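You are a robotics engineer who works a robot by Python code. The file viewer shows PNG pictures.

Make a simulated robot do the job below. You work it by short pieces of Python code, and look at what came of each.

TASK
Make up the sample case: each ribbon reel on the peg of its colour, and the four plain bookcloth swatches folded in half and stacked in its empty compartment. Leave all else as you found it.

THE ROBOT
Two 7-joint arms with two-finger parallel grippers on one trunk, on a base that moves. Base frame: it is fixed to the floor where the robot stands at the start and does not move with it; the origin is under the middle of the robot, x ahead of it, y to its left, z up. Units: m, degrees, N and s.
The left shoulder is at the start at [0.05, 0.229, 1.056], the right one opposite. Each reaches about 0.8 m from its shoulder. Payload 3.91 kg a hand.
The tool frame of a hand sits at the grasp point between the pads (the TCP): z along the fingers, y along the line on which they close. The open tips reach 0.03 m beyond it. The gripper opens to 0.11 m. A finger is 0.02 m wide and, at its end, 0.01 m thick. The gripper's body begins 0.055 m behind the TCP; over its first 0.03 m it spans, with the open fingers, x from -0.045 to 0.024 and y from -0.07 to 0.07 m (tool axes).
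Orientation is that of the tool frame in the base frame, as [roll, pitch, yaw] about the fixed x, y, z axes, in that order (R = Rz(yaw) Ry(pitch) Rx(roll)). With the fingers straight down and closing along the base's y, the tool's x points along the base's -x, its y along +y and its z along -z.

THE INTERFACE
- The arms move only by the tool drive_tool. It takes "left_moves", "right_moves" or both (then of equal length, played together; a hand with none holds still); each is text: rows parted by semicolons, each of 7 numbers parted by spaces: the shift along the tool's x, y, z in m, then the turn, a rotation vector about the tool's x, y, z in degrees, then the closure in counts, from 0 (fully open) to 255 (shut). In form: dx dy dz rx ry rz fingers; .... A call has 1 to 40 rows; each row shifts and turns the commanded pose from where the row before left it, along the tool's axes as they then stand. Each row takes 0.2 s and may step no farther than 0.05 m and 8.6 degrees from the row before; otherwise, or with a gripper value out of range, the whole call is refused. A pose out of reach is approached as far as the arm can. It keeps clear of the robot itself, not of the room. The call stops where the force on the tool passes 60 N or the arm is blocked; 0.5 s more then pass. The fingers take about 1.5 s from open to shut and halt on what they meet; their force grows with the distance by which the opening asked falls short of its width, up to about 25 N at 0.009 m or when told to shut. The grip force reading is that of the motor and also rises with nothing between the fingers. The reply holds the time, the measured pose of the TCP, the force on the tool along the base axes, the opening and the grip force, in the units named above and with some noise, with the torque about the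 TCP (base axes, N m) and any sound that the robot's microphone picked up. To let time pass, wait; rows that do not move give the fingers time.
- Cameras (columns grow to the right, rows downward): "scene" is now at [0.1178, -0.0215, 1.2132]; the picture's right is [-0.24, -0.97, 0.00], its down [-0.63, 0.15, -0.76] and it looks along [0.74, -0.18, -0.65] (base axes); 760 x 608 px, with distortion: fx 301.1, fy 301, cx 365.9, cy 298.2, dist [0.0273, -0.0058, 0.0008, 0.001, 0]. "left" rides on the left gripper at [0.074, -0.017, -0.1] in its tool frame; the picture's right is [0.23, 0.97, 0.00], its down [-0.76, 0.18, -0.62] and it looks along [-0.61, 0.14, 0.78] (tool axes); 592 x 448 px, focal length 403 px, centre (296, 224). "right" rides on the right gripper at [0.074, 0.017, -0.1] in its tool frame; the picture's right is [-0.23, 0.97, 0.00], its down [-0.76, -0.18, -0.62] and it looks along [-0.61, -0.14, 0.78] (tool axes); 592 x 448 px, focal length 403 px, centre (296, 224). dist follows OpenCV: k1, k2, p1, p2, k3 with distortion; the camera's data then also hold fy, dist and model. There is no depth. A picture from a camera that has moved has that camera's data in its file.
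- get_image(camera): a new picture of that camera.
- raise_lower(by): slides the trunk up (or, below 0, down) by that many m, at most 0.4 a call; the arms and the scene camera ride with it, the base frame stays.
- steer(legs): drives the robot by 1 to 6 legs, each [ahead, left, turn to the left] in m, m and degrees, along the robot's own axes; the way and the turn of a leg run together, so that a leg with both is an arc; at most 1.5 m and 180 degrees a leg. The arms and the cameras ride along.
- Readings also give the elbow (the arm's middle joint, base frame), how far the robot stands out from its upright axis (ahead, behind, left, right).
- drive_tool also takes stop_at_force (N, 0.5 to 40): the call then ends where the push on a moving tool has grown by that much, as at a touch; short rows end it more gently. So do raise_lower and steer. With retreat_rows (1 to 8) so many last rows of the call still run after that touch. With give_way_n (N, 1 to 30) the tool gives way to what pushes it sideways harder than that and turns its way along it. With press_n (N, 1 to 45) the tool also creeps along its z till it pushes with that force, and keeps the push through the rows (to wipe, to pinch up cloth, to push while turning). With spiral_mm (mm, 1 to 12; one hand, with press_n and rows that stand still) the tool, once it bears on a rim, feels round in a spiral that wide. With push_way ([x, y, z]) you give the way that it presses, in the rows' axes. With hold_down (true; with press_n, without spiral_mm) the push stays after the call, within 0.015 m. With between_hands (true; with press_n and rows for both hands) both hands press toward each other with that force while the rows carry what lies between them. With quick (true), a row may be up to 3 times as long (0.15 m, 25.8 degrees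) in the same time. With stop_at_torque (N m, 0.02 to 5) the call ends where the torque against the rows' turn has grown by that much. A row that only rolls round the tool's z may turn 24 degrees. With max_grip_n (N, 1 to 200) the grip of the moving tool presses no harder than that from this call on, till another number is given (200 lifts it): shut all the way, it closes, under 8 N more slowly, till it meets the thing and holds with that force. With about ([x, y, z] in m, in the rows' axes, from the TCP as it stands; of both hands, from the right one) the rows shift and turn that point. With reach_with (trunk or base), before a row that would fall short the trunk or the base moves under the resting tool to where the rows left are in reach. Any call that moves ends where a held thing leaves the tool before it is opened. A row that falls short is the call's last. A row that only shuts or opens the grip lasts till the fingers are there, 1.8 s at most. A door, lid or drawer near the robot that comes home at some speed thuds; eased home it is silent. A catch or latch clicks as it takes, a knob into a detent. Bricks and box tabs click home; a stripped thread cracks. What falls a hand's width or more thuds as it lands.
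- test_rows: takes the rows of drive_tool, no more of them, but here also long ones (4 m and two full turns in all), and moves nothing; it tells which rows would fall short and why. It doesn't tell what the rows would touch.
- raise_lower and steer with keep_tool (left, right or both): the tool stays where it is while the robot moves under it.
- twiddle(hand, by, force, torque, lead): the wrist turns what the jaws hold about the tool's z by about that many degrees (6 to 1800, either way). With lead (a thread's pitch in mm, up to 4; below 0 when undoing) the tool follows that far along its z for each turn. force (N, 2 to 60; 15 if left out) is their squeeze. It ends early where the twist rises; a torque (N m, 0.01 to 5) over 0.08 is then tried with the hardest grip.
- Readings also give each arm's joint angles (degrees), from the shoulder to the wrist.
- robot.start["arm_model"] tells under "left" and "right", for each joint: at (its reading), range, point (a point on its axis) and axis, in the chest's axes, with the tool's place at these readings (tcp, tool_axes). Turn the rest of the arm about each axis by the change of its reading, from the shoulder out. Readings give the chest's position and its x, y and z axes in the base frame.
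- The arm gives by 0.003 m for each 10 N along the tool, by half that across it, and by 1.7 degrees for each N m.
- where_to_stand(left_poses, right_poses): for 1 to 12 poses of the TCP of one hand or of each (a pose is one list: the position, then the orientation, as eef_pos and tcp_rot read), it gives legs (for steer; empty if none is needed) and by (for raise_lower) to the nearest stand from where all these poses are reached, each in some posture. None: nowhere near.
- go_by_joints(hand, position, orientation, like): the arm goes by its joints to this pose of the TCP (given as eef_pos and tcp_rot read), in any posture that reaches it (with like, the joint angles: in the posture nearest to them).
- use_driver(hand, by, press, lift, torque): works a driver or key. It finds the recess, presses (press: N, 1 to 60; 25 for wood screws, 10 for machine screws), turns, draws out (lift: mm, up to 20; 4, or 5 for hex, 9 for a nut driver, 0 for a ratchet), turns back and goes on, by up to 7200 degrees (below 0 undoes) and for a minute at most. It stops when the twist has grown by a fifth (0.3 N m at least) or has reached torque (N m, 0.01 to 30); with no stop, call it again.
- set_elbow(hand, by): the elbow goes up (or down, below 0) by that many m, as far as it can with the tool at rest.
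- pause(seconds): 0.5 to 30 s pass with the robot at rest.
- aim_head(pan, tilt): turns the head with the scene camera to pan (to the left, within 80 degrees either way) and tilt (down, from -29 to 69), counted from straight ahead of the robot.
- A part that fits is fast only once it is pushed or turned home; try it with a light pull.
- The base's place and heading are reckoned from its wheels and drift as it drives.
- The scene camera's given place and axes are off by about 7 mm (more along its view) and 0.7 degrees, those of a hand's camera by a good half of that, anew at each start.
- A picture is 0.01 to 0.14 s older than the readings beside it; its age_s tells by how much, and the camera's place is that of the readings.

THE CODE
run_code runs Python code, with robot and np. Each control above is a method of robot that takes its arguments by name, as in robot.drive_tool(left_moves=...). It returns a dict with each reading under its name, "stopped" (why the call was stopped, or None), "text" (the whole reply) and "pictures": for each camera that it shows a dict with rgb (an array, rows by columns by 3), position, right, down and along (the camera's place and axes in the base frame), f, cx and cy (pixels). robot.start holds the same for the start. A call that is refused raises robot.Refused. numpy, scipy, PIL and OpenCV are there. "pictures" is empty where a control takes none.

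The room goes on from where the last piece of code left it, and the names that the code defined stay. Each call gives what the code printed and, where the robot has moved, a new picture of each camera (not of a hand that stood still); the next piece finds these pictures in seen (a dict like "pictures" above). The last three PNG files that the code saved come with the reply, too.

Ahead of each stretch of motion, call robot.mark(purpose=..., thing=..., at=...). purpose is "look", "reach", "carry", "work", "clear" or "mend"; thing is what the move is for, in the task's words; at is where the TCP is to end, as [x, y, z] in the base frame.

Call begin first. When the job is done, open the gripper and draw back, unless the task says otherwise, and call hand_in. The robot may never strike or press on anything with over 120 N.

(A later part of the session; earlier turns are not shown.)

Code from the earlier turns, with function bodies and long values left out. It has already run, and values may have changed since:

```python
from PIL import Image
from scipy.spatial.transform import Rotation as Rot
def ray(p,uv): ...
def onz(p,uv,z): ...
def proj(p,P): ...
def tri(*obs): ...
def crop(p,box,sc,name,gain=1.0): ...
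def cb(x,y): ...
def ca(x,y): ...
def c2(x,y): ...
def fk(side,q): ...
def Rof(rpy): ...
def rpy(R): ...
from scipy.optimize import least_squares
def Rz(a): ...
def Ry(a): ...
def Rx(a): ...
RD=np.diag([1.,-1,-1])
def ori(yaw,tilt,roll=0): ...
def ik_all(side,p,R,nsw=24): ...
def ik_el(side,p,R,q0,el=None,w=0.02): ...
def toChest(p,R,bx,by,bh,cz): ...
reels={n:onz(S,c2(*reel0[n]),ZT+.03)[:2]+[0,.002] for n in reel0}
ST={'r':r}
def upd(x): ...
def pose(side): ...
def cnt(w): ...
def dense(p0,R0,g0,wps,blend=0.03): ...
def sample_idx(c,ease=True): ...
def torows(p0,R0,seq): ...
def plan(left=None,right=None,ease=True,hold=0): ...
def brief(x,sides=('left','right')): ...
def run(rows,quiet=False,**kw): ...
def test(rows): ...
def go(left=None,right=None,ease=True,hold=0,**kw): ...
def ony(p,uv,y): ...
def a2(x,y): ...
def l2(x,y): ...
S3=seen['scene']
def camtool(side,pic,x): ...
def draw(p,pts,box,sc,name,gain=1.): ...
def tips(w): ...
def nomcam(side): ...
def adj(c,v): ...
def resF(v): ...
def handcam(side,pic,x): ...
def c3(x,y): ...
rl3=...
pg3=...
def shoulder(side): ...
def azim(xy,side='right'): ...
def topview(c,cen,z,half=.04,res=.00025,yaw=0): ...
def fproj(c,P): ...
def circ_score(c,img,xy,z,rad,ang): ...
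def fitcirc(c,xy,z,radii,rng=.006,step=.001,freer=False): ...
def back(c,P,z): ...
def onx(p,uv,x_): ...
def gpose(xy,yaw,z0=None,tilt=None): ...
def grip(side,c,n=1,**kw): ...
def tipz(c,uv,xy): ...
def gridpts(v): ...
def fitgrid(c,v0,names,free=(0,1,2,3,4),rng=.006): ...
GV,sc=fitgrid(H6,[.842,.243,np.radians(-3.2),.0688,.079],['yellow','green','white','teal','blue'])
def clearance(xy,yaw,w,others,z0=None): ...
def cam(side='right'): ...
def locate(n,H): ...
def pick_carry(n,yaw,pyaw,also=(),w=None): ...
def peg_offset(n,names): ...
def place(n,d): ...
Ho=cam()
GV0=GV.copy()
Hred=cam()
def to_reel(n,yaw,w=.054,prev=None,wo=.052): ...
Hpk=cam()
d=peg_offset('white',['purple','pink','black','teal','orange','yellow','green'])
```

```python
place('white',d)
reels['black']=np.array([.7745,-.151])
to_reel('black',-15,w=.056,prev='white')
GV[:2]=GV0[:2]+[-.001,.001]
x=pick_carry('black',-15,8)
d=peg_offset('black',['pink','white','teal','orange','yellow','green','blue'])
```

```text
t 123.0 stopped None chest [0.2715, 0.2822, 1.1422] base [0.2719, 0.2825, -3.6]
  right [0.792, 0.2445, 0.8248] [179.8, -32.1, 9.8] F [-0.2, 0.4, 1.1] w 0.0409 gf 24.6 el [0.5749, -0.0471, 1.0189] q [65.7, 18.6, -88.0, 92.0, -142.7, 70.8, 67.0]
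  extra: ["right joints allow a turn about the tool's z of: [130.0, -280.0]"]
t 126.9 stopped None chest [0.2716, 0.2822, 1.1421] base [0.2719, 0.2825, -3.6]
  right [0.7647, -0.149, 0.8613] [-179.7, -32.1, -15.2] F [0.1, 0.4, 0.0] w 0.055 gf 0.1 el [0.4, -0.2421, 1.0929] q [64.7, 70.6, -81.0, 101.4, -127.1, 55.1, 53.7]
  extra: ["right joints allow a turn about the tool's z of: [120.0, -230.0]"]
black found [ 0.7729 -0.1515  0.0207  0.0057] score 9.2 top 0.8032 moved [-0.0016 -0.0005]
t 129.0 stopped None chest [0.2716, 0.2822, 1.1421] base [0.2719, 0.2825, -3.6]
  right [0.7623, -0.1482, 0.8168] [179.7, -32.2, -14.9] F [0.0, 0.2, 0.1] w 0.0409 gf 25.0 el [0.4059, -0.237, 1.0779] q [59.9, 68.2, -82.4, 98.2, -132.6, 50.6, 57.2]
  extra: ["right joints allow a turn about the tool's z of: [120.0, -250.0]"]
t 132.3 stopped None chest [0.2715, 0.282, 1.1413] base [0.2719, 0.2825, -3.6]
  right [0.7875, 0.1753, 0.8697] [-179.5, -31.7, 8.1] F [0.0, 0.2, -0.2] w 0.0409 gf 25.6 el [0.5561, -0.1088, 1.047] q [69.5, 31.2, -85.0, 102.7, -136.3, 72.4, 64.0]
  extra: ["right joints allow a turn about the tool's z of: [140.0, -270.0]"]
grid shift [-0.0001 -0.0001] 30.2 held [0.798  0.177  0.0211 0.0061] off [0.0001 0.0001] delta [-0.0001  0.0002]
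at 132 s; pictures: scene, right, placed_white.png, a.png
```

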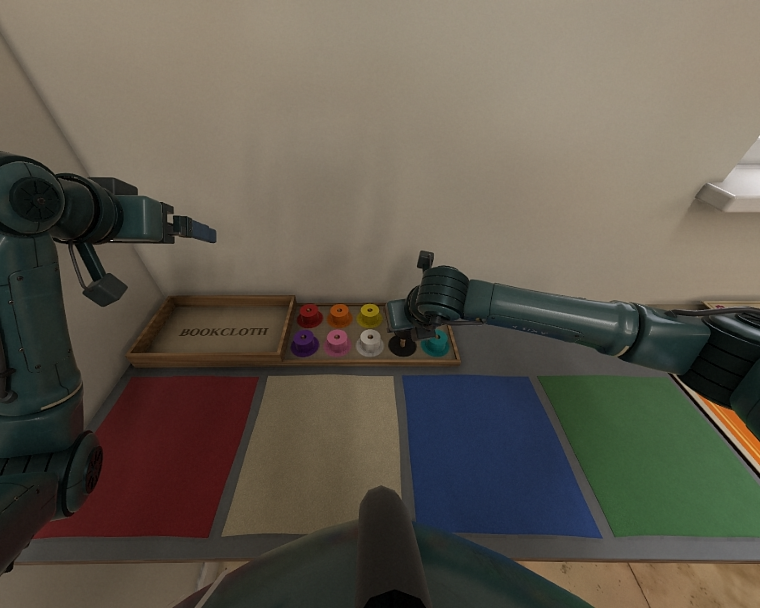

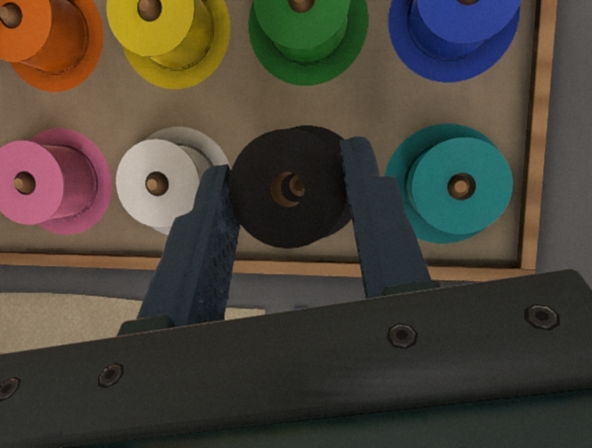

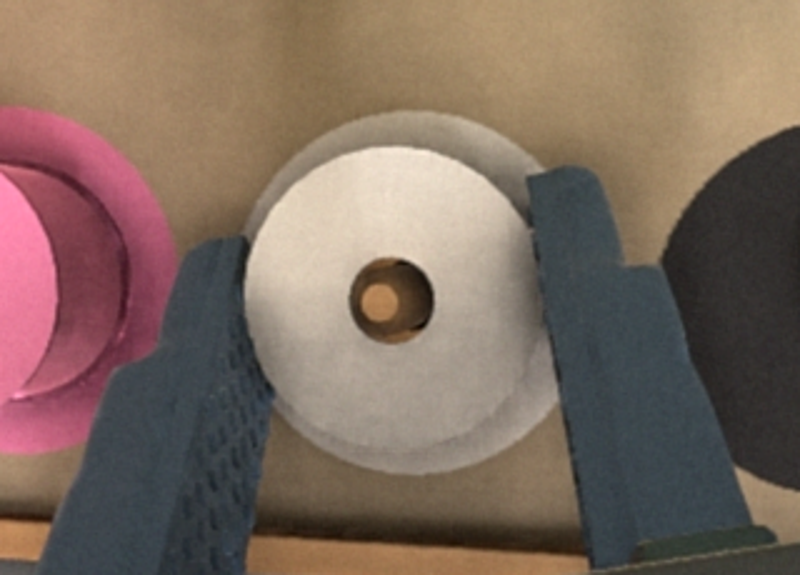

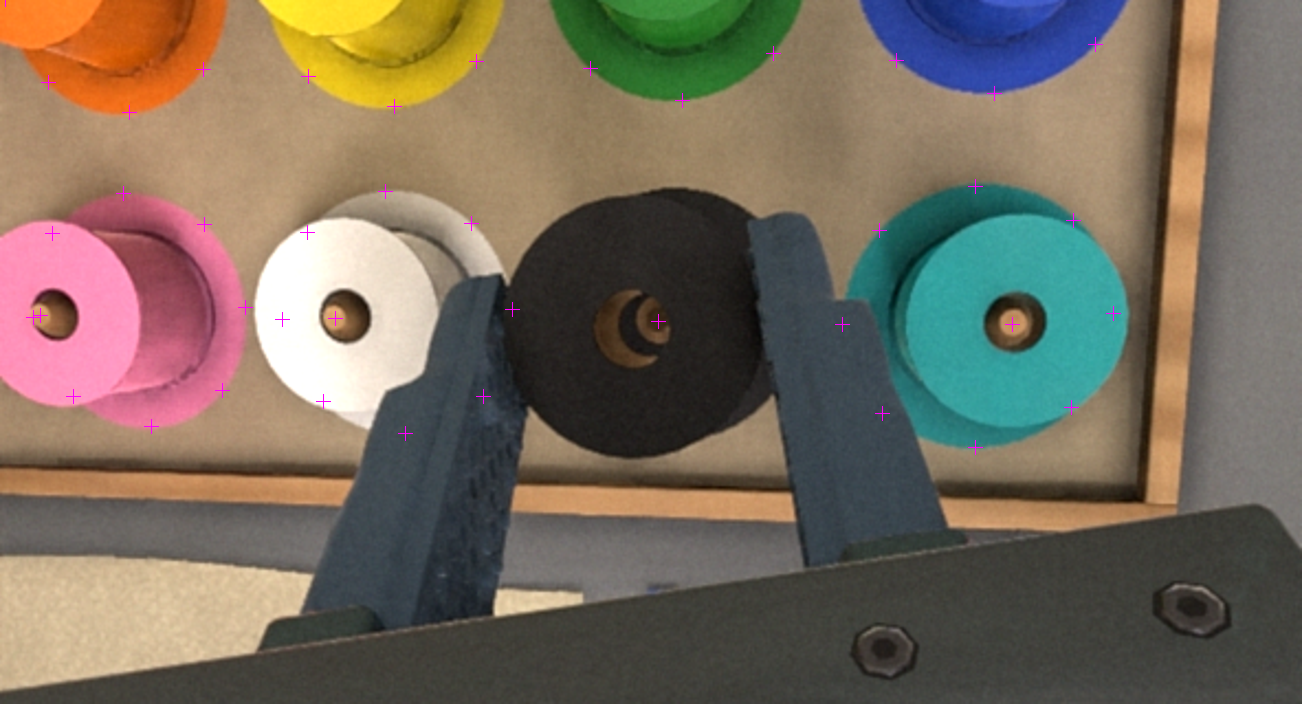

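```python
place('black',d)
GVm=GV0.copy();GVm[:2]+=[.0003,.0015];G=gridpts(GVm)
W=[np.r_[G[n],.7865] for n in pg3]+[np.r_[v,.805] for v in ([.8535,.026],[.8455,-.0327],[.779,.0245],[.7472,-.0759],[.7729,-.1515],[.8515,-.2232],[.786,-.2885])]+[[.941,.4198,.8145]]
U=[c3(*pg3[n]) for n in pg3]+[c3(*rl3[n]) for n in('red','teal','pink','blue','black','purple','white')]+[c3(107,44)]
def resS(v): return np.r_[(fproj(adj(S3,v),np.array(W))-np.array(U)).ravel()/.4,v[:3]/.007,v[3:]/.012]
o=least_squares(resS,np.zeros(6));print(o.x,np.abs(o.fun[:-6]).max()*.4);VS=o.x
S3c=adj(S3,VS)
crop(S3,(100,270,320,400),7,'a.png',1.5)
TH=np.degrees(GV0[2]);print(TH)
tv=topview(S3c,(.70,.2),.778,half=.62,res=.001,yaw=TH)[330:910]
Image.fromarray(np.clip(tv*1.4,0,255).astype(np.uint8)).save('b.png')
```

```text
t 134.5 stopped None chest [0.271, 0.282, 1.1414] base [0.2719, 0.2825, -3.6]
  right [0.7877, 0.1753, 0.8256] [-179.6, -31.9, 8.0] F [-0.8, -0.4, 3.7] w 0.0409 gf 24.7 el [0.5501, -0.1039, 1.0249] q [65.1, 30.2, -87.0, 99.1, -141.4, 68.0, 64.8]
  extra: ["right joints allow a turn about the tool's z of: [140.0, -280.0]"]
[ 0.0025  0.0039 -0.0002  0.0022  0.005   0.0021] 1.4172237799394907
-2.9705104485105958
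at 134 s; pictures: scene, right, placed_black.png, a.png, b.png
```

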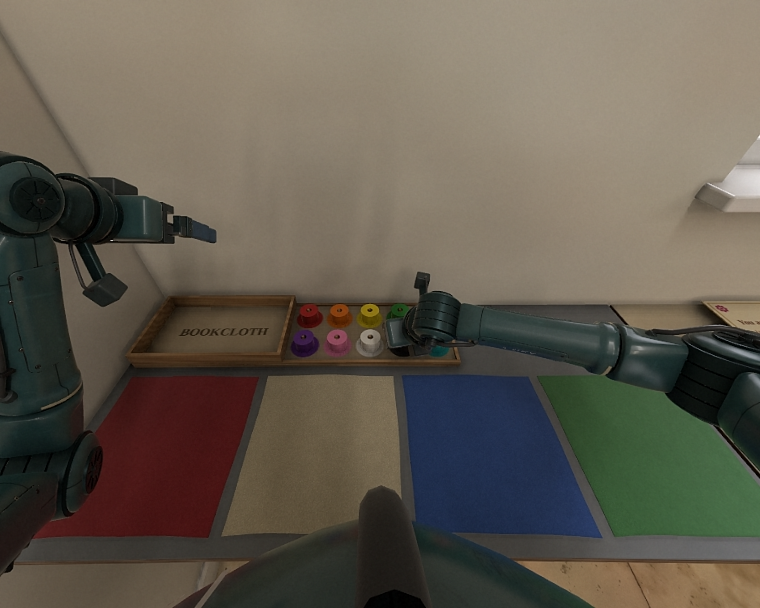

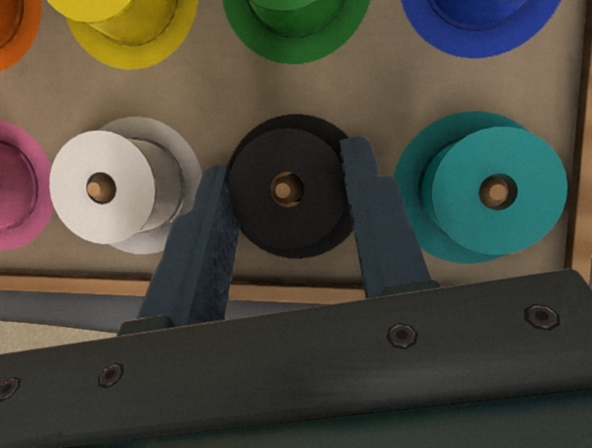

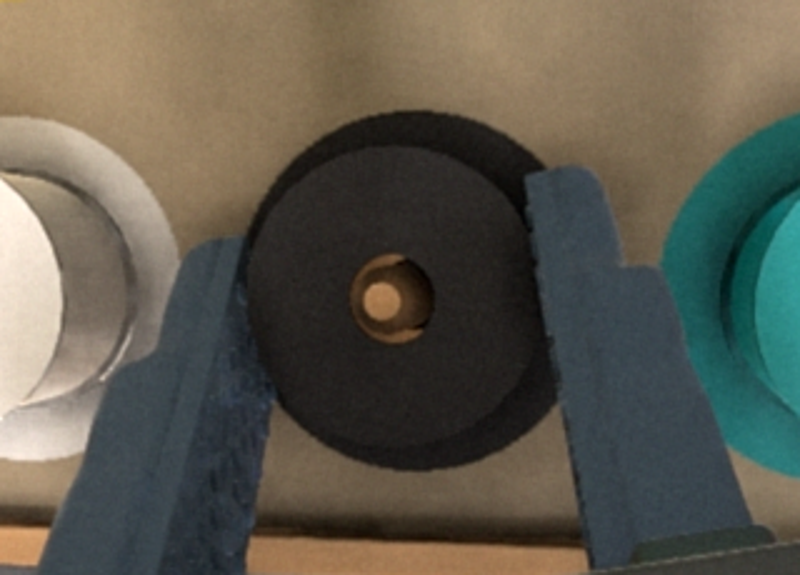

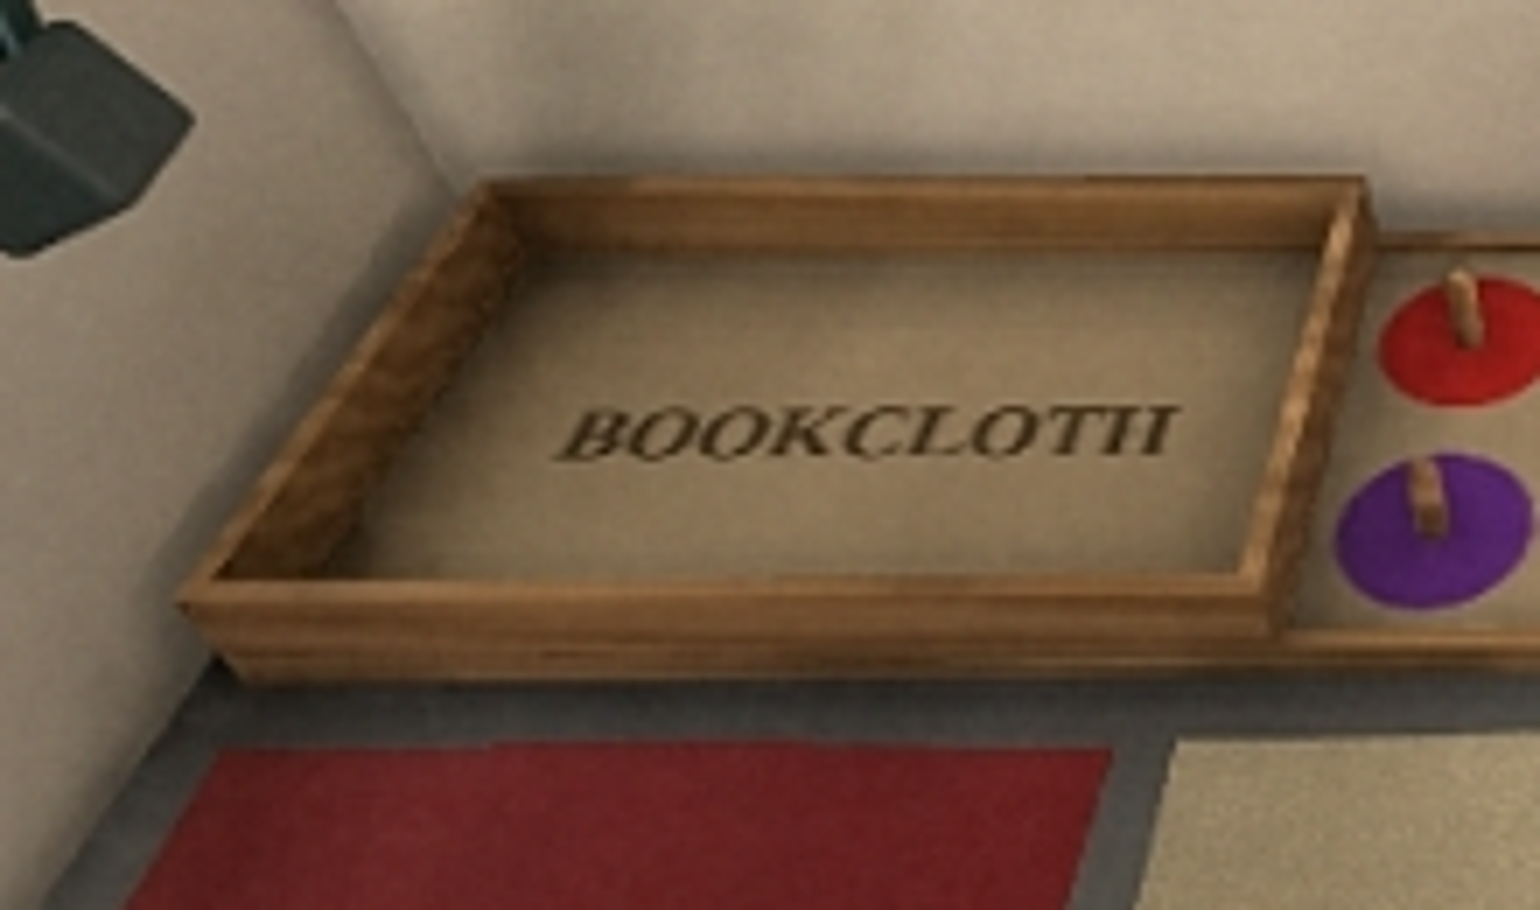

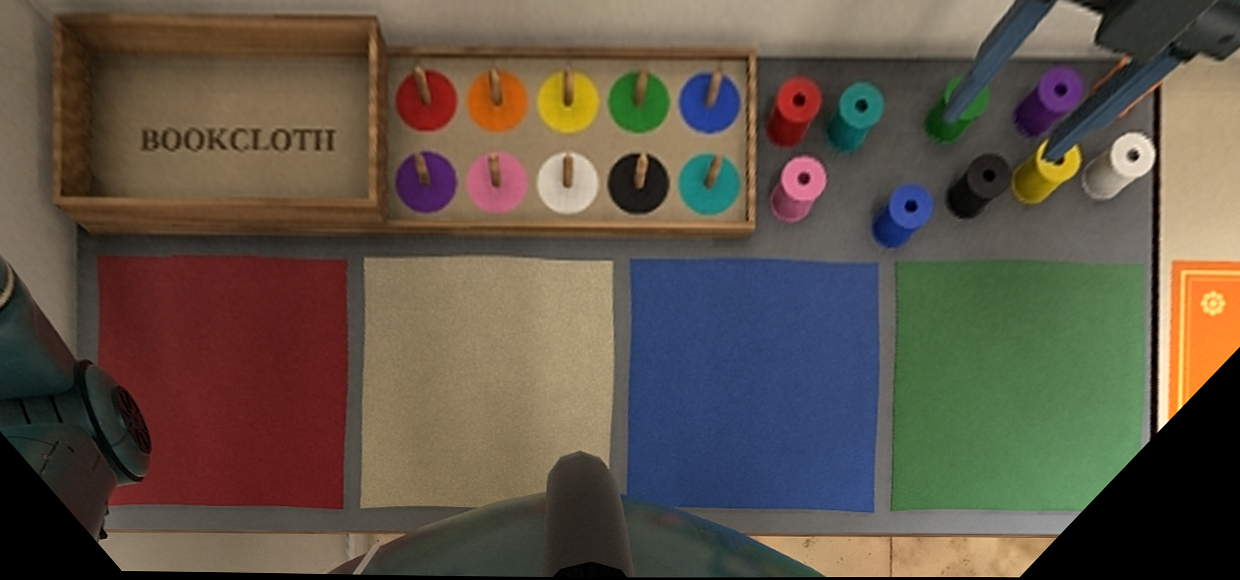

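```python
TH=-3.25;T0=np.array([.70,.2,0.])
def W2T(p): return Rz(TH).T@(np.array(p,float)-T0)
def T2W(u,v,z): return T0+Rz(TH)@np.array([u,v,z],float)
def a7(x,y): return (100+x/7-.43,270+y/7-.43)
for n,uv in dict(oFL=(482,182),oFR=(1367,178),oNL=(177,602),oNR=(1268,597),iNL=(213,580),iNR=(1240,575),iFR=(1335,195)).items(): print(n,W2T(onz(S3c,a7(*uv),.8145)))
print('floor FL',W2T(onz(S3c,a7(528,250),.786)),'floor FR',W2T(onz(S3c,a7(1320,248),.786)))
print('hand: inner FR',W2T([.934,.4271,.8145]),'NR inner',W2T(onz(Hpk,(55,242.5),.8145)),'NR outer',W2T(onz(Hpk,(68,257),.8145)))
print('table left end',W2T(onz(S3c,a7(215,660),.778)),W2T(onz(S3c,a7(50,895),.778)))
for uv in[(337,0),(455,190)]:
    o_,d_=ray(S3c,a7(*uv));o_=W2T(o_);d_=Rz(TH).T@d_
    for u in(.232,.24,.25): print('corner if wall u',u,(o_+d_*(u-o_[0])/d_[0]))
def tv2T(c,r_): return W2T(T0+Rz(-2.97)@[(289.5-r_)/1000,(619.5-c)/1000,.778])
for n,pts in dict(red=[(97,256),(346,258),(344,508)],cream=[(364,258),(613,261),(361,507)],blue=[(630,260),(878,263),(873,512)],green=[(896,262),(1145,264),(891,510)],edge=[(150,531),(1000,535)]).items(): print(n,[tv2T(*q)[:2] for q in pts])
print('base',W2T([.2719,.2825,0]))
```

```text
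oFL [0.23   0.5303 0.8145]
oFR [0.2302 0.2307 0.8145]
oNL [0.055  0.5296 0.8145]
oNR [0.0533 0.228  0.8145]
iNL [0.0624 0.5241 0.8145]
iNR [0.0611 0.2375 0.8145]
iFR [0.2215 0.2401 0.8145]
floor FL [0.2264 0.5253 0.786 ] floor FR [0.2254 0.2509 0.786 ]
hand: inner FR [0.2207 0.24   0.8145] NR inner [0.0577 0.2381 0.8145] NR outer [0.0514 0.231  0.8145]
table left end [0.0617 0.5421 0.778 ] [-0.0126  0.5422  0.778 ]
corner if wall u 0.232 [0.232  0.5432 0.89  ]
corner if wall u 0.24 [0.24   0.5503 0.884 ]
corner if wall u 0.25 [0.25   0.5592 0.8766]
corner if wall u 0.232 [0.232  0.5427 0.8091]
corner if wall u 0.24 [0.24   0.5498 0.802 ]
corner if wall u 0.25 [0.25   0.5587 0.793 ]
red [array([0.0309, 0.5227]), array([0.0302, 0.2737]), array([-0.2198,  0.2744])]
cream [array([0.0303, 0.2557]), array([0.0285, 0.0066]), array([-0.2188,  0.2574])]
blue [array([ 0.0296, -0.0104]), array([ 0.0278, -0.2584]), array([-0.2213, -0.2546])]
green [array([ 0.0289, -0.2764]), array([ 0.0281, -0.5254]), array([-0.2192, -0.2726])]
edge [array([-0.2438,  0.4683]), array([-0.2436, -0.3817])]
base [-0.4321  0.0581  0.    ]
at 134 s; pictures: none, as the robot has not moved
```

```python
def cori(tilt=0,lean=0,yaw=0):
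    "jaws close along the table's depth; camera on the right; tilt: fingers point ahead; lean: fingers point left"
    return Rz(TH+yaw)@Ry(-tilt)@Rx(lean)@Rz(-90)@RD
def tip(u,v,z,R): return T2W(u,v,z)-.03*R[:,2]
def chest():
    x=ST['r'];return np.array(x['chest position']),np.array(x['chest axes']).T
def swivels(side,p,R,c,B,q0,angs=(0,15,30,45,60,75)):
    pc,Rc=B.T@(p-c),B.T@R;sg=1 if side=='left' else -1
    sh=np.array([.05,.229*sg,0]);w=pc-.19*Rc[:,2];ax=(w-sh)/np.linalg.norm(w-sh)
    dn=np.array([0,0,-1.]);dn-=ax*(dn@ax);dn/=np.linalg.norm(dn);out=np.cross(ax,dn)*sg
    D=np.linalg.norm(w-sh);rad=np.sqrt(max(.306**2-D*D/4,0));res=[]
    for a in angs:
        el=(sh+w)/2+rad*(np.cos(np.radians(a))*dn+np.sin(np.radians(a))*out)
        q,e,E=ik_el(side,pc,Rc,q0,el,w=.5);res.append((a,q,e,W2T(c+B@E)))
    return D,res
c,B=chest()
for side,v,q0 in(('right',.047,[60,30,-60,110,80,-100,-5]),('right',.047,[60,30,-60,110,-100,100,160]),('left',.217,[30,20,-10,110,30,-100,120])):
    R=cori();D,res=swivels(side,tip(-.095,v,.778,R),R,c,B,q0);print(side,round(D,3))
    for a,q,e,E in res: print('  ',a,q.round(0),round(e,4),E.round(3))
for (bu,bv,bh,cz) in[(-.432,.10,20,1.17),(-.432,.08,15,1.17),(-.432,.16,0,1.17),(-.42,.06,25,1.17)]:
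    c_=T2W(bu,bv,cz);B_=Rz(TH+bh);print('stand',bu,bv,bh,cz)
    for nm,u,z,t,vc in(('far',.19,.91,35,.3815),('near',.10,.80,35,.3815),('red',-.095,.778,0,.393)):
        for side,dv,q0 in(('left',.085,[30,0,0,90,0,-90,90]),('right',-.085,[60,10,-60,70,60,-70,-20])):
            R=cori(t);D,res=swivels(side,tip(u,vc+dv,z,R),R,c_,B_,q0,angs=(0,15) if side=='left' else (60,))
            print('  ',nm,side,round(D,3),[(a,q.round(0).tolist(),round(e,3),E.round(3).tolist()) for a,q,e,E in res])
```

```text
right 0.39
   0 [  31.    9.  -56.  109.   34. -115.  -24.] 0.0143 [-0.217 -0.205  0.882]
   15 [  31.    9.  -57.  108.   34. -115.  -23.] 0.0085 [-0.214 -0.206  0.884]
   30 [  32.    9.  -57.  108.   35. -115.  -22.] 0.0021 [-0.212 -0.206  0.885]
   45 [  40.   13.  -66.  108.   44. -109.  -15.] 0.0003 [-0.182 -0.228  0.912]
   60 [  52.   17.  -78.  108.   55. -100.   -7.] 0.0003 [-0.146 -0.247  0.958]
   75 [ 64.  18. -91. 108.  64. -89.  -0.] 0.0003 [-0.115 -0.253  1.01 ]
right 0.39
   0 [  31.    9.  -56.  109. -146.  115.  156.] 0.0143 [-0.217 -0.205  0.882]
   15 [  31.    9.  -57.  108. -146.  115.  157.] 0.0085 [-0.215 -0.206  0.884]
   30 [  32.    9.  -57.  108. -145.  115.  158.] 0.0021 [-0.212 -0.206  0.885]
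   45 [  40.   13.  -66.  108. -136.  109.  165.] 0.0003 [-0.182 -0.228  0.912]
   60 [  50.   17.  -76.  108. -127.  102.  172.] 0.0015 [-0.152 -0.244  0.949]
   75 [  50.   17.  -76.  108. -126.  101.  172.] 0.0093 [-0.149 -0.245  0.952]
left 0.328
   0 [  17.   29.  -35.  123.   37. -115.  140.] 0.0186 [-0.284  0.423  0.88 ]
   15 [  17.   29.  -36.  123.   38. -115.  141.] 0.0122 [-0.282  0.425  0.882]
   30 [  18.   29.  -37.  123.   38. -115.  141.] 0.0049 [-0.279  0.427  0.884]
   45 [  22.   34.  -42.  123.   43. -111.  146.] 0.0004 [-0.265  0.446  0.902]
   60 [  35.   42.  -57.  123.   53. -102.  155.] 0.0005 [-0.233  0.48   0.95 ]
   75 [ 52.  47. -77. 123.  60. -90. 163.] 0.0005 [-0.2    0.499  1.006]
stand -0.432 0.1 20 1.17
   far left 0.55 [(0, [52.0, -5.0, -3.0, 59.0, 8.0, -78.0, 76.0], np.float64(0.0), [-0.213, 0.396, 0.997]), (15, [54.0, 3.0, -17.0, 59.0, 20.0, -76.0, 84.0], np.float64(0.0), [-0.221, 0.43, 1.002])]
   far right 0.547 [(60, [68.0, 1.0, -67.0, 61.0, 26.0, -87.0, -18.0], np.float64(0.0), [-0.038, 0.015, 1.062])]
   near left 0.495 [(0, [29.0, -1.0, -3.0, 79.0, 10.0, -74.0, 73.0], np.float64(0.0), [-0.305, 0.381, 0.907]), (15, [30.0, 8.0, -14.0, 79.0, 19.0, -72.0, 83.0], np.float64(0.0), [-0.316, 0.426, 0.913])]
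   near right 0.52 [(60, [56.0, 2.0, -77.0, 71.0, 19.0, -86.0, -3.0], np.float64(0.0), [-0.067, -0.001, 0.998])]
   red left 0.432 [(0, [19.0, 8.0, -5.0, 98.0, 10.0, -115.0, 77.0], np.float64(0.013), [-0.368, 0.412, 0.885]), (15, [19.0, 12.0, -9.0, 98.0, 15.0, -115.0, 81.0], np.float64(0.0), [-0.371, 0.429, 0.89])]
   red right 0.489 [(60, [55.0, 0.0, -81.0, 81.0, 54.0, -93.0, 7.0], np.float64(0.0), [-0.072, 0.008, 0.996])]
stand -0.432 0.08 15 1.17
   far left 0.535 [(0, [49.0, 1.0, 1.0, 65.0, 10.0, -81.0, 75.0], np.float64(0.0), [-0.205, 0.386, 0.983]), (15, [50.0, 9.0, -12.0, 65.0, 21.0, -79.0, 83.0], np.float64(0.0), [-0.216, 0.422, 0.988])]
   far right 0.581 [(60, [72.0, -12.0, -69.0, 44.0, 27.0, -80.0, -21.0], np.float64(0.0), [-0.07, 0.028, 1.082])]
   near left 0.483 [(0, [26.0, 2.0, 5.0, 83.0, 12.0, -76.0, 71.0], np.float64(0.0), [-0.298, 0.367, 0.9]), (15, [26.0, 12.0, -7.0, 83.0, 20.0, -73.0, 81.0], np.float64(0.0), [-0.313, 0.413, 0.906])]
   near right 0.553 [(60, [58.0, -9.0, -79.0, 58.0, 20.0, -81.0, -6.0], np.float64(0.0), [-0.093, 0.005, 1.012])]
   red left 0.421 [(0, [15.0, 14.0, 0.0, 101.0, 15.0, -115.0, 77.0], np.float64(0.013), [-0.368, 0.411, 0.885]), (15, [15.0, 16.0, -1.0, 100.0, 17.0, -115.0, 80.0], np.float64(0.002), [-0.369, 0.421, 0.888])]
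   red right 0.522 [(60, [57.0, -10.0, -82.0, 70.0, 55.0, -90.0, 3.0], np.float64(0.0), [-0.097, 0.007, 1.007])]
stand -0.432 0.16 0 1.17
   far left 0.459 [(0, [35.0, 6.0, 8.0, 90.0, 6.0, -91.0, 82.0], np.float64(0.0), [-0.187, 0.423, 0.93]), (15, [35.0, 16.0, -3.0, 90.0, 16.0, -89.0, 93.0], np.float64(0.0), [-0.195, 0.474, 0.937])]
   far right 0.582 [(60, [71.0, -19.0, -71.0, 43.0, 29.0, -75.0, -29.0], np.float64(0.0), [-0.109, 0.05, 1.083])]
   near left 0.411 [(0, [12.0, 3.0, 12.0, 103.0, 7.0, -81.0, 79.0], np.float64(0.0), [-0.3, 0.407, 0.871]), (15, [10.0, 14.0, 3.0, 103.0, 14.0, -79.0, 91.0], np.float64(0.0), [-0.309, 0.465, 0.878])]
   near right 0.544 [(60, [57.0, -12.0, -82.0, 62.0, 20.0, -78.0, -13.0], np.float64(0.0), [-0.131, 0.016, 1.008])]
   red left 0.346 [(0, [11.0, -19.0, 32.0, 119.0, -24.0, -115.0, 48.0], np.float64(0.019), [-0.31, 0.297, 0.882]), (15, [-2.0, 23.0, 4.0, 119.0, 26.0, -115.0, 99.0], np.float64(0.009), [-0.373, 0.512, 0.885])]
   red right 0.504 [(60, [55.0, -11.0, -86.0, 76.0, 55.0, -92.0, -4.0], np.float64(0.0), [-0.134, 0.01, 1.001])]
stand -0.42 0.06 25 1.17
   far left 0.57 [(0, [57.0, -6.0, -4.0, 50.0, 11.0, -74.0, 72.0], np.float64(0.0), [-0.214, 0.374, 1.02]), (15, [58.0, 1.0, -17.0, 50.0, 23.0, -72.0, 78.0], np.float64(0.0), [-0.222, 0.402, 1.023])]
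   far right 0.55 [(60, [68.0, 1.0, -67.0, 59.0, 26.0, -89.0, -15.0], np.float64(0.0), [-0.019, 0.009, 1.063])]
   near left 0.516 [(0, [33.0, -2.0, -3.0, 72.0, 13.0, -73.0, 68.0], np.float64(0.0), [-0.3, 0.357, 0.92]), (15, [34.0, 7.0, -15.0, 72.0, 22.0, -70.0, 77.0], np.float64(0.0), [-0.314, 0.397, 0.926])]
   near right 0.527 [(60, [56.0, 1.0, -76.0, 68.0, 19.0, -88.0, 0.0], np.float64(0.0), [-0.049, -0.003, 1.001])]
   red left 0.455 [(0, [23.0, 1.0, 2.0, 91.0, 0.0, -114.0, 63.0], np.float64(0.0), [-0.347, 0.351, 0.893]), (15, [24.0, 11.0, -9.0, 91.0, 15.0, -113.0, 75.0], np.float64(0.0), [-0.368, 0.4, 0.899])]
   red right 0.502 [(60, [56.0, -2.0, -80.0, 77.0, 54.0, -92.0, 10.0], np.float64(0.0), [-0.056, 0.01, 1.0])]
at 134 s; pictures: none, as the robot has not moved
```

```python
SC=(-.432,.065,22,1.178)
def stand(st): return T2W(st[0],st[1],st[3]),Rz(TH+st[2])
c_,B_=stand(SC)
for nm,u,z,t,vc in(('cream',-.095,.778,0,.132),('creamup',-.095,.96,15,.132),('far',.19,.92,35,.3815),('near',.10,.80,35,.3815),('red',-.095,.778,0,.393)):
    for side,dv,q0 in(('left',.085,[30,0,0,90,0,-90,90]),('right',-.085,[60,10,-60,70,60,-70,-20])):
        R=cori(t);D,res=swivels(side,tip(u,vc+dv,z,R),R,c_,B_,q0,angs=(0,15,30,45) if side=='left' else (60,))
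        print(nm,side,round(D,3))
        for a,q,e,E in res: print('     ',a,q.round(0),round(e,3),E.round(3))
R=cori();pRc=B_.T@(tip(-.095,.047,.87,R)-c_);Rc=B_.T@R;pLc=B_.T@(tip(-.095,.217,.87,R)-c_);print(pRc,pLc)
c,B=chest();c1=c+[0,0,.036]
p0,R0=pose('right');pa=p0+[-.03,0,.096]
qa,e,_=ik_el('right',B.T@(pa-c1),B.T@R0,ST['r']['right_joint angles'])
D,res=swivels('right',c1+B@pRc,B@Rc,c1,B,[60,30,-60,110,80,-100,-5],angs=(75,));qb=res[0][1];print(qa,qb,res[0][2])
for a in np.linspace(0,1,9):
    t,Rq,pts,_=fk('right',qa*(1-a)+a*qb);print(W2T(c1+B@(t+.03*Rq[:,2])),W2T(c1+B@(t+Rq@[.09,.017,-.1])))
```

```text
cream left 0.425
      0 [  14.   -7.  -34.  100.    2. -115.  104.] 0.014 [-0.368  0.282  0.885]
      15 [  20.    0.  -42.  100.   15. -114.  115.] 0.0 [-0.353  0.329  0.893]
      30 [  29.    8.  -53.  100.   29. -110.  126.] 0.0 [-0.333  0.379  0.913]
      45 [  38.   14.  -64.  100.   41. -103.  136.] 0.0 [-0.309  0.421  0.944]
cream right 0.324
      60 [ 32.  41. -65. 123.  47. -97.   2.] 0.0 [-0.1   -0.253  0.975]
creamup left 0.329
      0 [  56.   16.  -60.  123.   54. -115.  153.] 0.016 [-0.258  0.456  1.019]
      15 [  57.   16.  -60.  123.   54. -115.  153.] 0.013 [-0.257  0.456  1.02 ]
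      30 [  57.   16.  -60.  123.   55. -115.  153.] 0.009 [-0.257  0.457  1.021]
      45 [  57.   16.  -61.  122.   55. -115.  153.] 0.004 [-0.256  0.457  1.023]
creamup right 0.23
      60 [  67.   39.  -69.  143.   69. -115.   27.] 0.005 [-0.014 -0.206  1.083]
far left 0.567
      0 [ 57.  -4.  -2.  51.  10. -75.  73.] 0.0 [-0.214  0.378  1.025]
      15 [ 58.   3. -16.  51.  22. -73.  79.] 0.0 [-0.222  0.406  1.029]
      30 [ 60.   9. -30.  51.  34. -70.  85.] 0.0 [-0.229  0.433  1.04 ]
      45 [ 64.  14. -44.  51.  45. -66.  91.] 0.0 [-0.234  0.456  1.058]
far right 0.565
      60 [ 70.  -4. -67.  53.  26. -85. -18.] 0.0 [-0.043  0.016  1.08 ]
near left 0.516
      0 [ 32.  -1.  -1.  72.  12. -71.  69.] 0.0 [-0.302  0.361  0.926]
      15 [ 33.   8. -13.  72.  21. -69.  78.] 0.0 [-0.316  0.401  0.931]
      30 [ 36.  16. -26.  72.  30. -65.  86.] 0.0 [-0.324  0.44   0.946]
      45 [ 41.  24. -40.  72.  38. -60.  95.] 0.0 [-0.327  0.475  0.97 ]
near right 0.543
      60 [ 57.  -3. -77.  62.  19. -84.  -2.] 0.0 [-0.072  0.001  1.012]
red left 0.455
      0 [  22.    1.    4.   91.    0. -113.   64.] 0.0 [-0.35   0.355  0.898]
      15 [  22.   12.   -7.   91.   15. -112.   76.] 0.0 [-0.371  0.403  0.904]
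      30 [  25.   22.  -19.   91.   29. -108.   87.] 0.0 [-0.385  0.451  0.923]
      45 [  30.   32.  -32.   91.   42. -101.   96.] 0.0 [-0.392  0.495  0.953]
red right 0.515
      60 [ 56.  -4. -81.  73.  54. -90.   6.] 0.0 [-0.078  0.008  1.009]
[ 0.3057 -0.1429 -0.278 ] [ 0.3694  0.0147 -0.278 ]
[  69.6315   33.5548  -84.2368  110.4958 -136.836    76.9383   67.474 ] [ 59.3148  45.7283 -77.605  132.2077  67.5463 -96.3889  14.8611] 0.0006246229473961992
[ 0.0745 -0.0181  0.8961] [ 0.0856 -0.0341  1.054 ]
[-0.0111  0.0761  0.9051] [0.0552 0.0053 1.0312]
[-0.067   0.1397  0.978 ] [0.0284 0.027  1.0371]
[-0.0612  0.1597  1.0645] [0.0196 0.0238 1.0469]
[-0.0062  0.1401  1.1065] [ 0.018  -0.0005  1.0364]
[0.0498 0.0959 1.0753] [-0.0001 -0.0369  1.0035]
[0.0544 0.0409 0.9898] [-0.0493 -0.0781  0.9704]
[-0.0134 -0.0195  0.9037] [-0.119  -0.1211  0.9654]
[-0.128  -0.0874  0.8696] [-0.1781 -0.1642  0.9995]
at 134 s; pictures: none, as the robot has not moved
```

```python
p0,R0=pose('right')
robot.mark(purpose="clear",thing="black ribbon reel",at=[float(a) for a in p0+[-.03,0,.06]])
grip('right',cnt(.052),quiet=True)
x=go(right=[dict(p=p0+[0,0,.045],v=.025,b=.015),dict(p=p0+[-.03,0,.062])])
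robot.mark(purpose="reach",thing="cream bookcloth swatch",at=[float(a) for a in tip(-.095,.047,.778,cori())])
x=upd(robot.raise_lower(by=0.036))
c,B=chest()
x=upd(robot.go_by_joints(hand='right',position=[float(a) for a in c+B@pRc],orientation=[float(a) for a in rpy(B@Rc)],like=[float(a) for a in qb]));brief(x)
```

```text
t 136.9 stopped None chest [0.2715, 0.282, 1.1412] base [0.2719, 0.2825, -3.6]
  right [0.7577, 0.1759, 0.8857] [-179.6, -32.0, 8.0] F [0.1, 0.0, -0.2] w 0.052 gf 0.1 el [0.549, -0.12, 1.047] q [69.0, 33.4, -83.6, 110.7, -137.3, 77.4, 67.3]
  extra: ["right joints allow a turn about the tool's z of: [140.0, -280.0]"]
t 142.8 stopped None chest [0.2715, 0.2819, 1.1777] base [0.2719, 0.2825, -3.6]
  left [0.7954, 0.5492, 1.1135] [-179.9, 50.0, 176.3] F [-0.9, -1.2, 0.0] w 0.1099 gf 0.0 el [0.5322, 0.6239, 0.967] q [37.7, 24.4, 1.2, 123.6, 25.7, -108.7, 13.0]
  right [0.5669, 0.1198, 0.9001] [179.9, 0.1, -115.5] F [0.2, -1.4, -0.3] w 0.052 gf 0.0 el [0.495, -0.171, 1.0682] q [60.3, 46.0, -78.7, 132.3, 68.0, -95.6, 15.0]
at 143 s; pictures: scene, right, left
```

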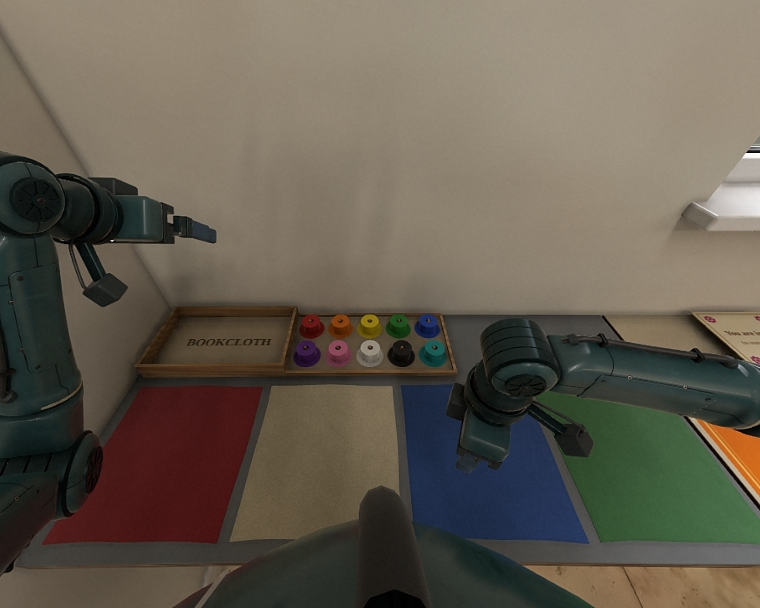

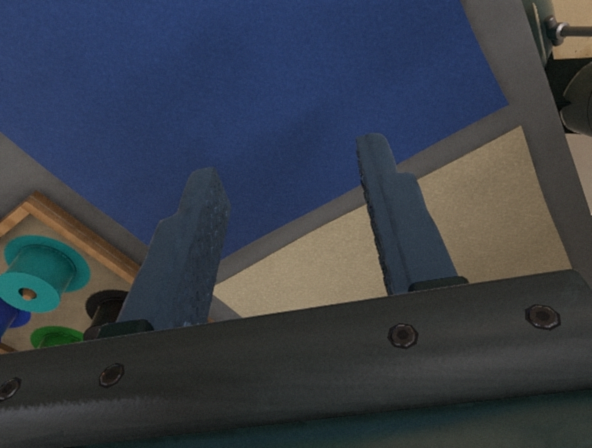

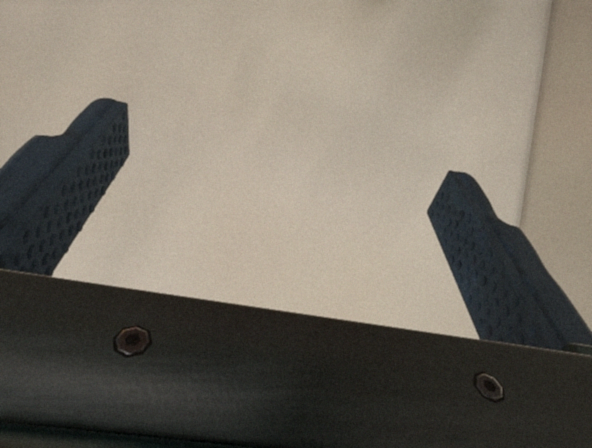

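```python
def scam(pic):
    "scene camera with the mount correction, kept in its own axes"
    A=np.array([pic['right'],pic['down'],pic['along']]).T;A3=np.array([S3['right'],S3['down'],S3['along']]).T
    M=A@A3.T;return adj(pic,np.r_[M@VS[:3],M@VS[3:]])
S4=scam(seen['scene']);pL,RL=pose('left');pR,RR=pose('right')
def tool_pt(S,uv,p,R,yy):
    o_,d_=ray(S,uv);o_=R.T@(o_-p);d_=R.T@d_;return o_+d_*(yy-o_[1])/d_[1]
crop(S4,(0,140,230,320),6,'a.png',1.8)
crop(S4,(420,300,760,490),4,'b.png',1.5)
for nm,uv,yy in(('box top a',(92,177),-.02),('box top b',(118,177),-.02),('box c',(137,186),-.02),('cam tip',(103,305),-.035),('cam b',(128,287),-.035),('cam c',(82,290),-.035),('body top',(150,196),-.065),('body bottom',(150,242),-.065),('wrist top',(25,153),-.02),('tip',(215,236),-.06)): print(nm,tool_pt(S4,uv,pL,RL,yy))
for nm,uv,yy in(('R box',(447,412),0),('R box2',(454,384),0),('R cam',(592,442),.017),('R wrist',(481,335),0)): print(nm,tool_pt(S4,uv,pR,RR,yy))
```

```text
box top a [-0.0293 -0.02   -0.1239]
box top b [-0.0407 -0.02   -0.0921]
box c [-0.0399 -0.02   -0.0649]
cam tip [ 0.0987 -0.035  -0.134 ]
cam b [ 0.081  -0.035  -0.1026]
cam c [ 0.0836 -0.035  -0.1552]
body top [-0.0158 -0.065  -0.1072]
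body bottom [ 0.0331 -0.065  -0.1095]
wrist top [-0.0273 -0.02   -0.1827]
tip [ 0.0023 -0.06    0.0372]
R box [-0.0424  0.     -0.0427]
R box2 [-0.0457  0.     -0.1091]
R cam [ 0.0939  0.017  -0.1138]
R wrist [-0.0373  0.     -0.2025]
at 143 s; pictures: a.png, b.png
```

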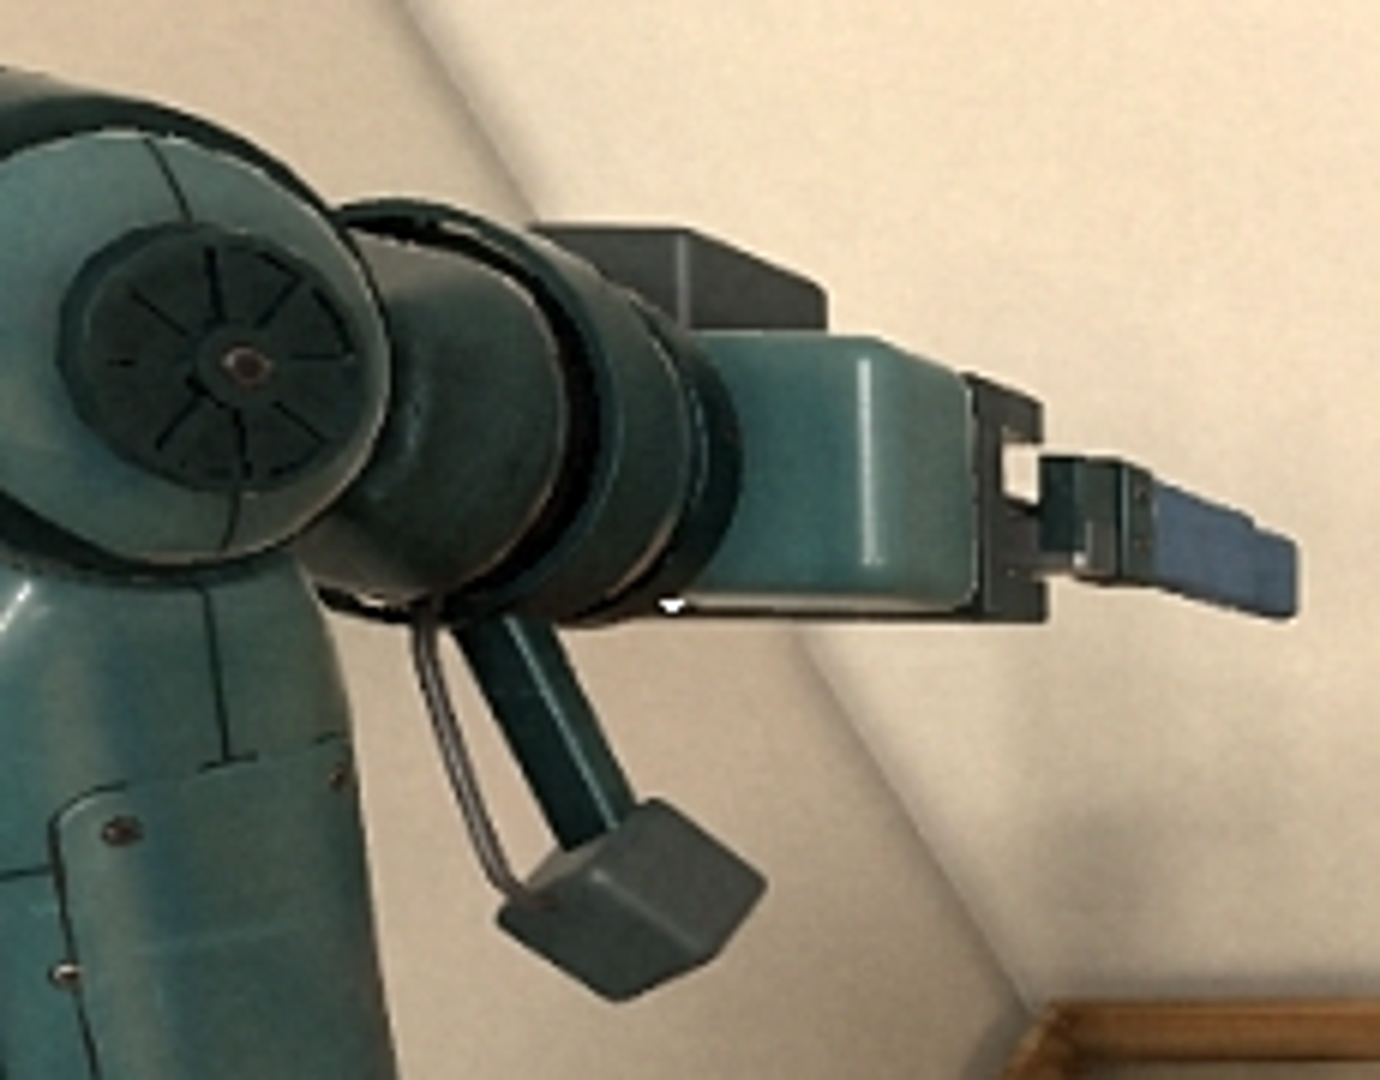

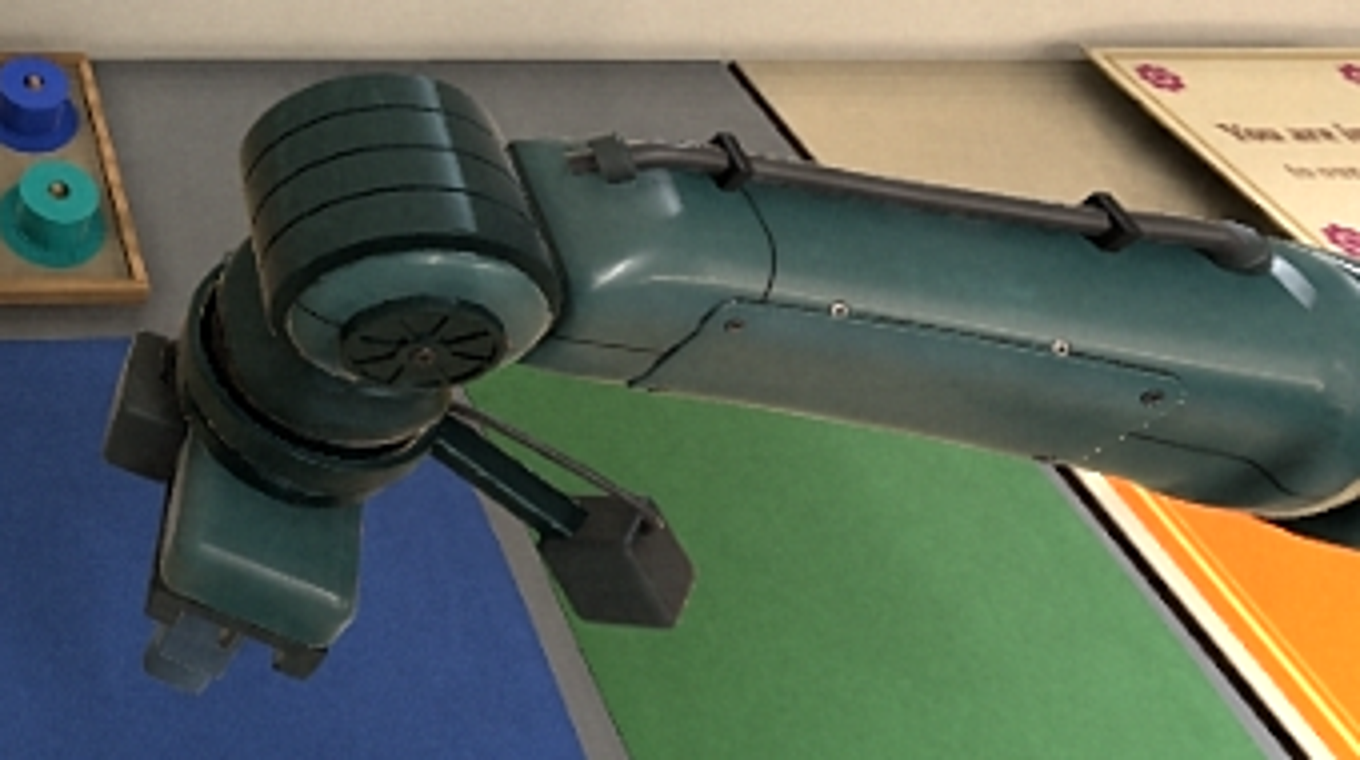

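```python
def elT(side='left'): return W2T(ST['r'][side+'_elbow'])
c,B=chest()
wl=[dict(p=c+B@pLc+[.03,.04,.05],R=B@Rc@Rot.from_rotvec([0,0,0]).as_matrix()),]
wl=[dict(p=c+B@pLc,R=B@Rc,g=cnt(.052))]
rows=plan(left=wl);test(rows)
p_,R_=pose('left');n=len(rows['left'])
robot.mark(purpose="reach",thing="cream bookcloth swatch",at=[float(a) for a in tip(-.095,.217,.778,cori())])
h=n//2
x=run({'left':rows['left'][:h]});print(elT())
if elT()[1]<.44 and not x['stopped']:
    x=run({'left':rows['left'][h:]});print(elT())
```

```text
13 rows: every row is in reach
t 144.5 stopped None chest [0.2715, 0.2821, 1.1768] base [0.2719, 0.2825, -3.6]
  left [0.7246, 0.4241, 1.016] [-171.5, 27.3, -148.8] F [0.9, -0.4, 0.9] w 0.0839 gf 0.0 el [0.572, 0.6639, 1.0491] q [57.7, 36.5, -52.5, 124.8, 45.0, -115.5, 94.8]
  extra: ["left joints allow a turn about the tool's z of: [290.0, -70.0]"]
[-0.1541  0.4559  1.0491]
at 144 s; pictures: scene, left
```

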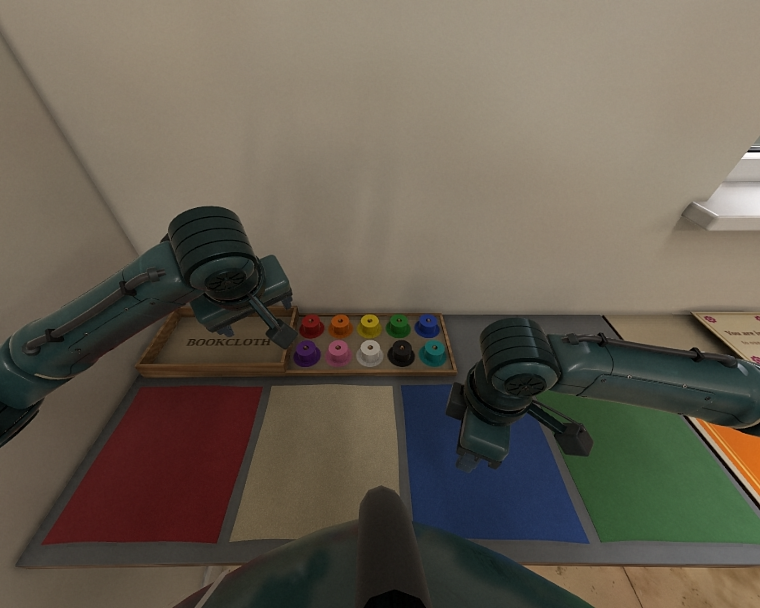

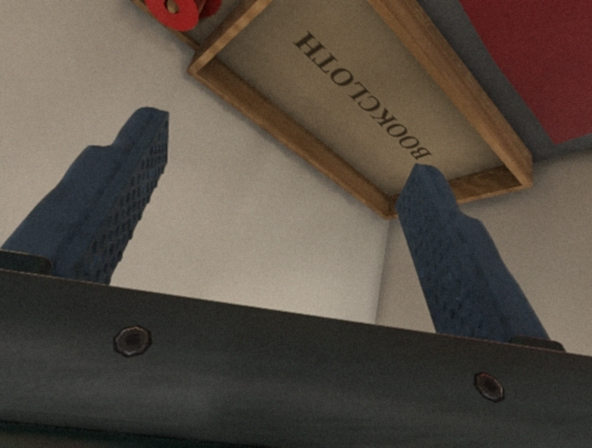

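```python
def swivel_of(side,q):
    t,Rq,pts,_=fk(side,q);sg=1 if side=='left' else -1
    sh=pts[1];w=pts[5];ax=(w-sh)/np.linalg.norm(w-sh);dn=np.array([0,0,-1.]);dn-=ax*(dn@ax);dn/=np.linalg.norm(dn);out=np.cross(ax,dn)*sg
    e=pts[3]-sh;return np.degrees(np.arctan2(e@out,e@dn))
def simrows(side,rows,q=None,pose0=None,cB=None,every=1):
    "least-motion IK along rows"
    c,B=cB or chest();p,R=pose0 or pose(side);q=np.array(ST['r'][side+'_joint angles'] if q is None else q,float);out=[]
    for i,rw in enumerate(rows):
        v=np.array(rw.split(),float);p=p+R@v[:3];R=R@Rot.from_rotvec(np.radians(v[3:6])).as_matrix()
        q,e,E=ik_el(side,B.T@(p-c),B.T@R,q);out.append((q,e,W2T(c+B@E)))
        if i%every==0 or i==len(rows)-1: print(i,q.round(0),round(e,4),W2T(c+B@E).round(3),'sw',round(swivel_of(side,q)))
    return out
print(swivel_of('left',ST['r']['left_joint angles']))
o=simrows('left',rows['left'][h:])
c,B=chest();D,res=swivels('left',c+B@pLc,B@Rc,c,B,o[-1][0],angs=(45,60,75,90));print([(a,E.round(3)) for a,q,e,E in res])
```

```text
59.7939622471279
0 [  61.   34.  -60.  123.   50. -115.  108.] 0.0 [-0.141  0.442  1.056] sw 63
1 [  61.   30.  -63.  120.   53. -115.  118.] 0.0 [-0.133  0.423  1.05 ] sw 63
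2 [  59.   26.  -64.  117.   54. -115.  126.] 0.0 [-0.129  0.403  1.038] sw 61
3 [  56.   21.  -64.  114.   54. -115.  133.] 0.0 [-0.13   0.381  1.02 ] sw 58
4 [  53.   17.  -64.  111.   55. -114.  139.] 0.0 [-0.134  0.36   1.003] sw 54
5 [  51.   15.  -64.  108.   54. -113.  144.] 0.0 [-0.14   0.345  0.99 ] sw 51
6 [  50.   14.  -64.  107.   54. -112.  145.] 0.0 [-0.142  0.341  0.987] sw 51
[(45, array([-0.151,  0.333,  0.973])), (60, array([-0.124,  0.356,  1.017])), (75, array([-0.1  ,  0.368,  1.072])), (90, array([-0.084,  0.367,  1.131]))]
at 144 s; pictures: none, as the robot has not moved
```

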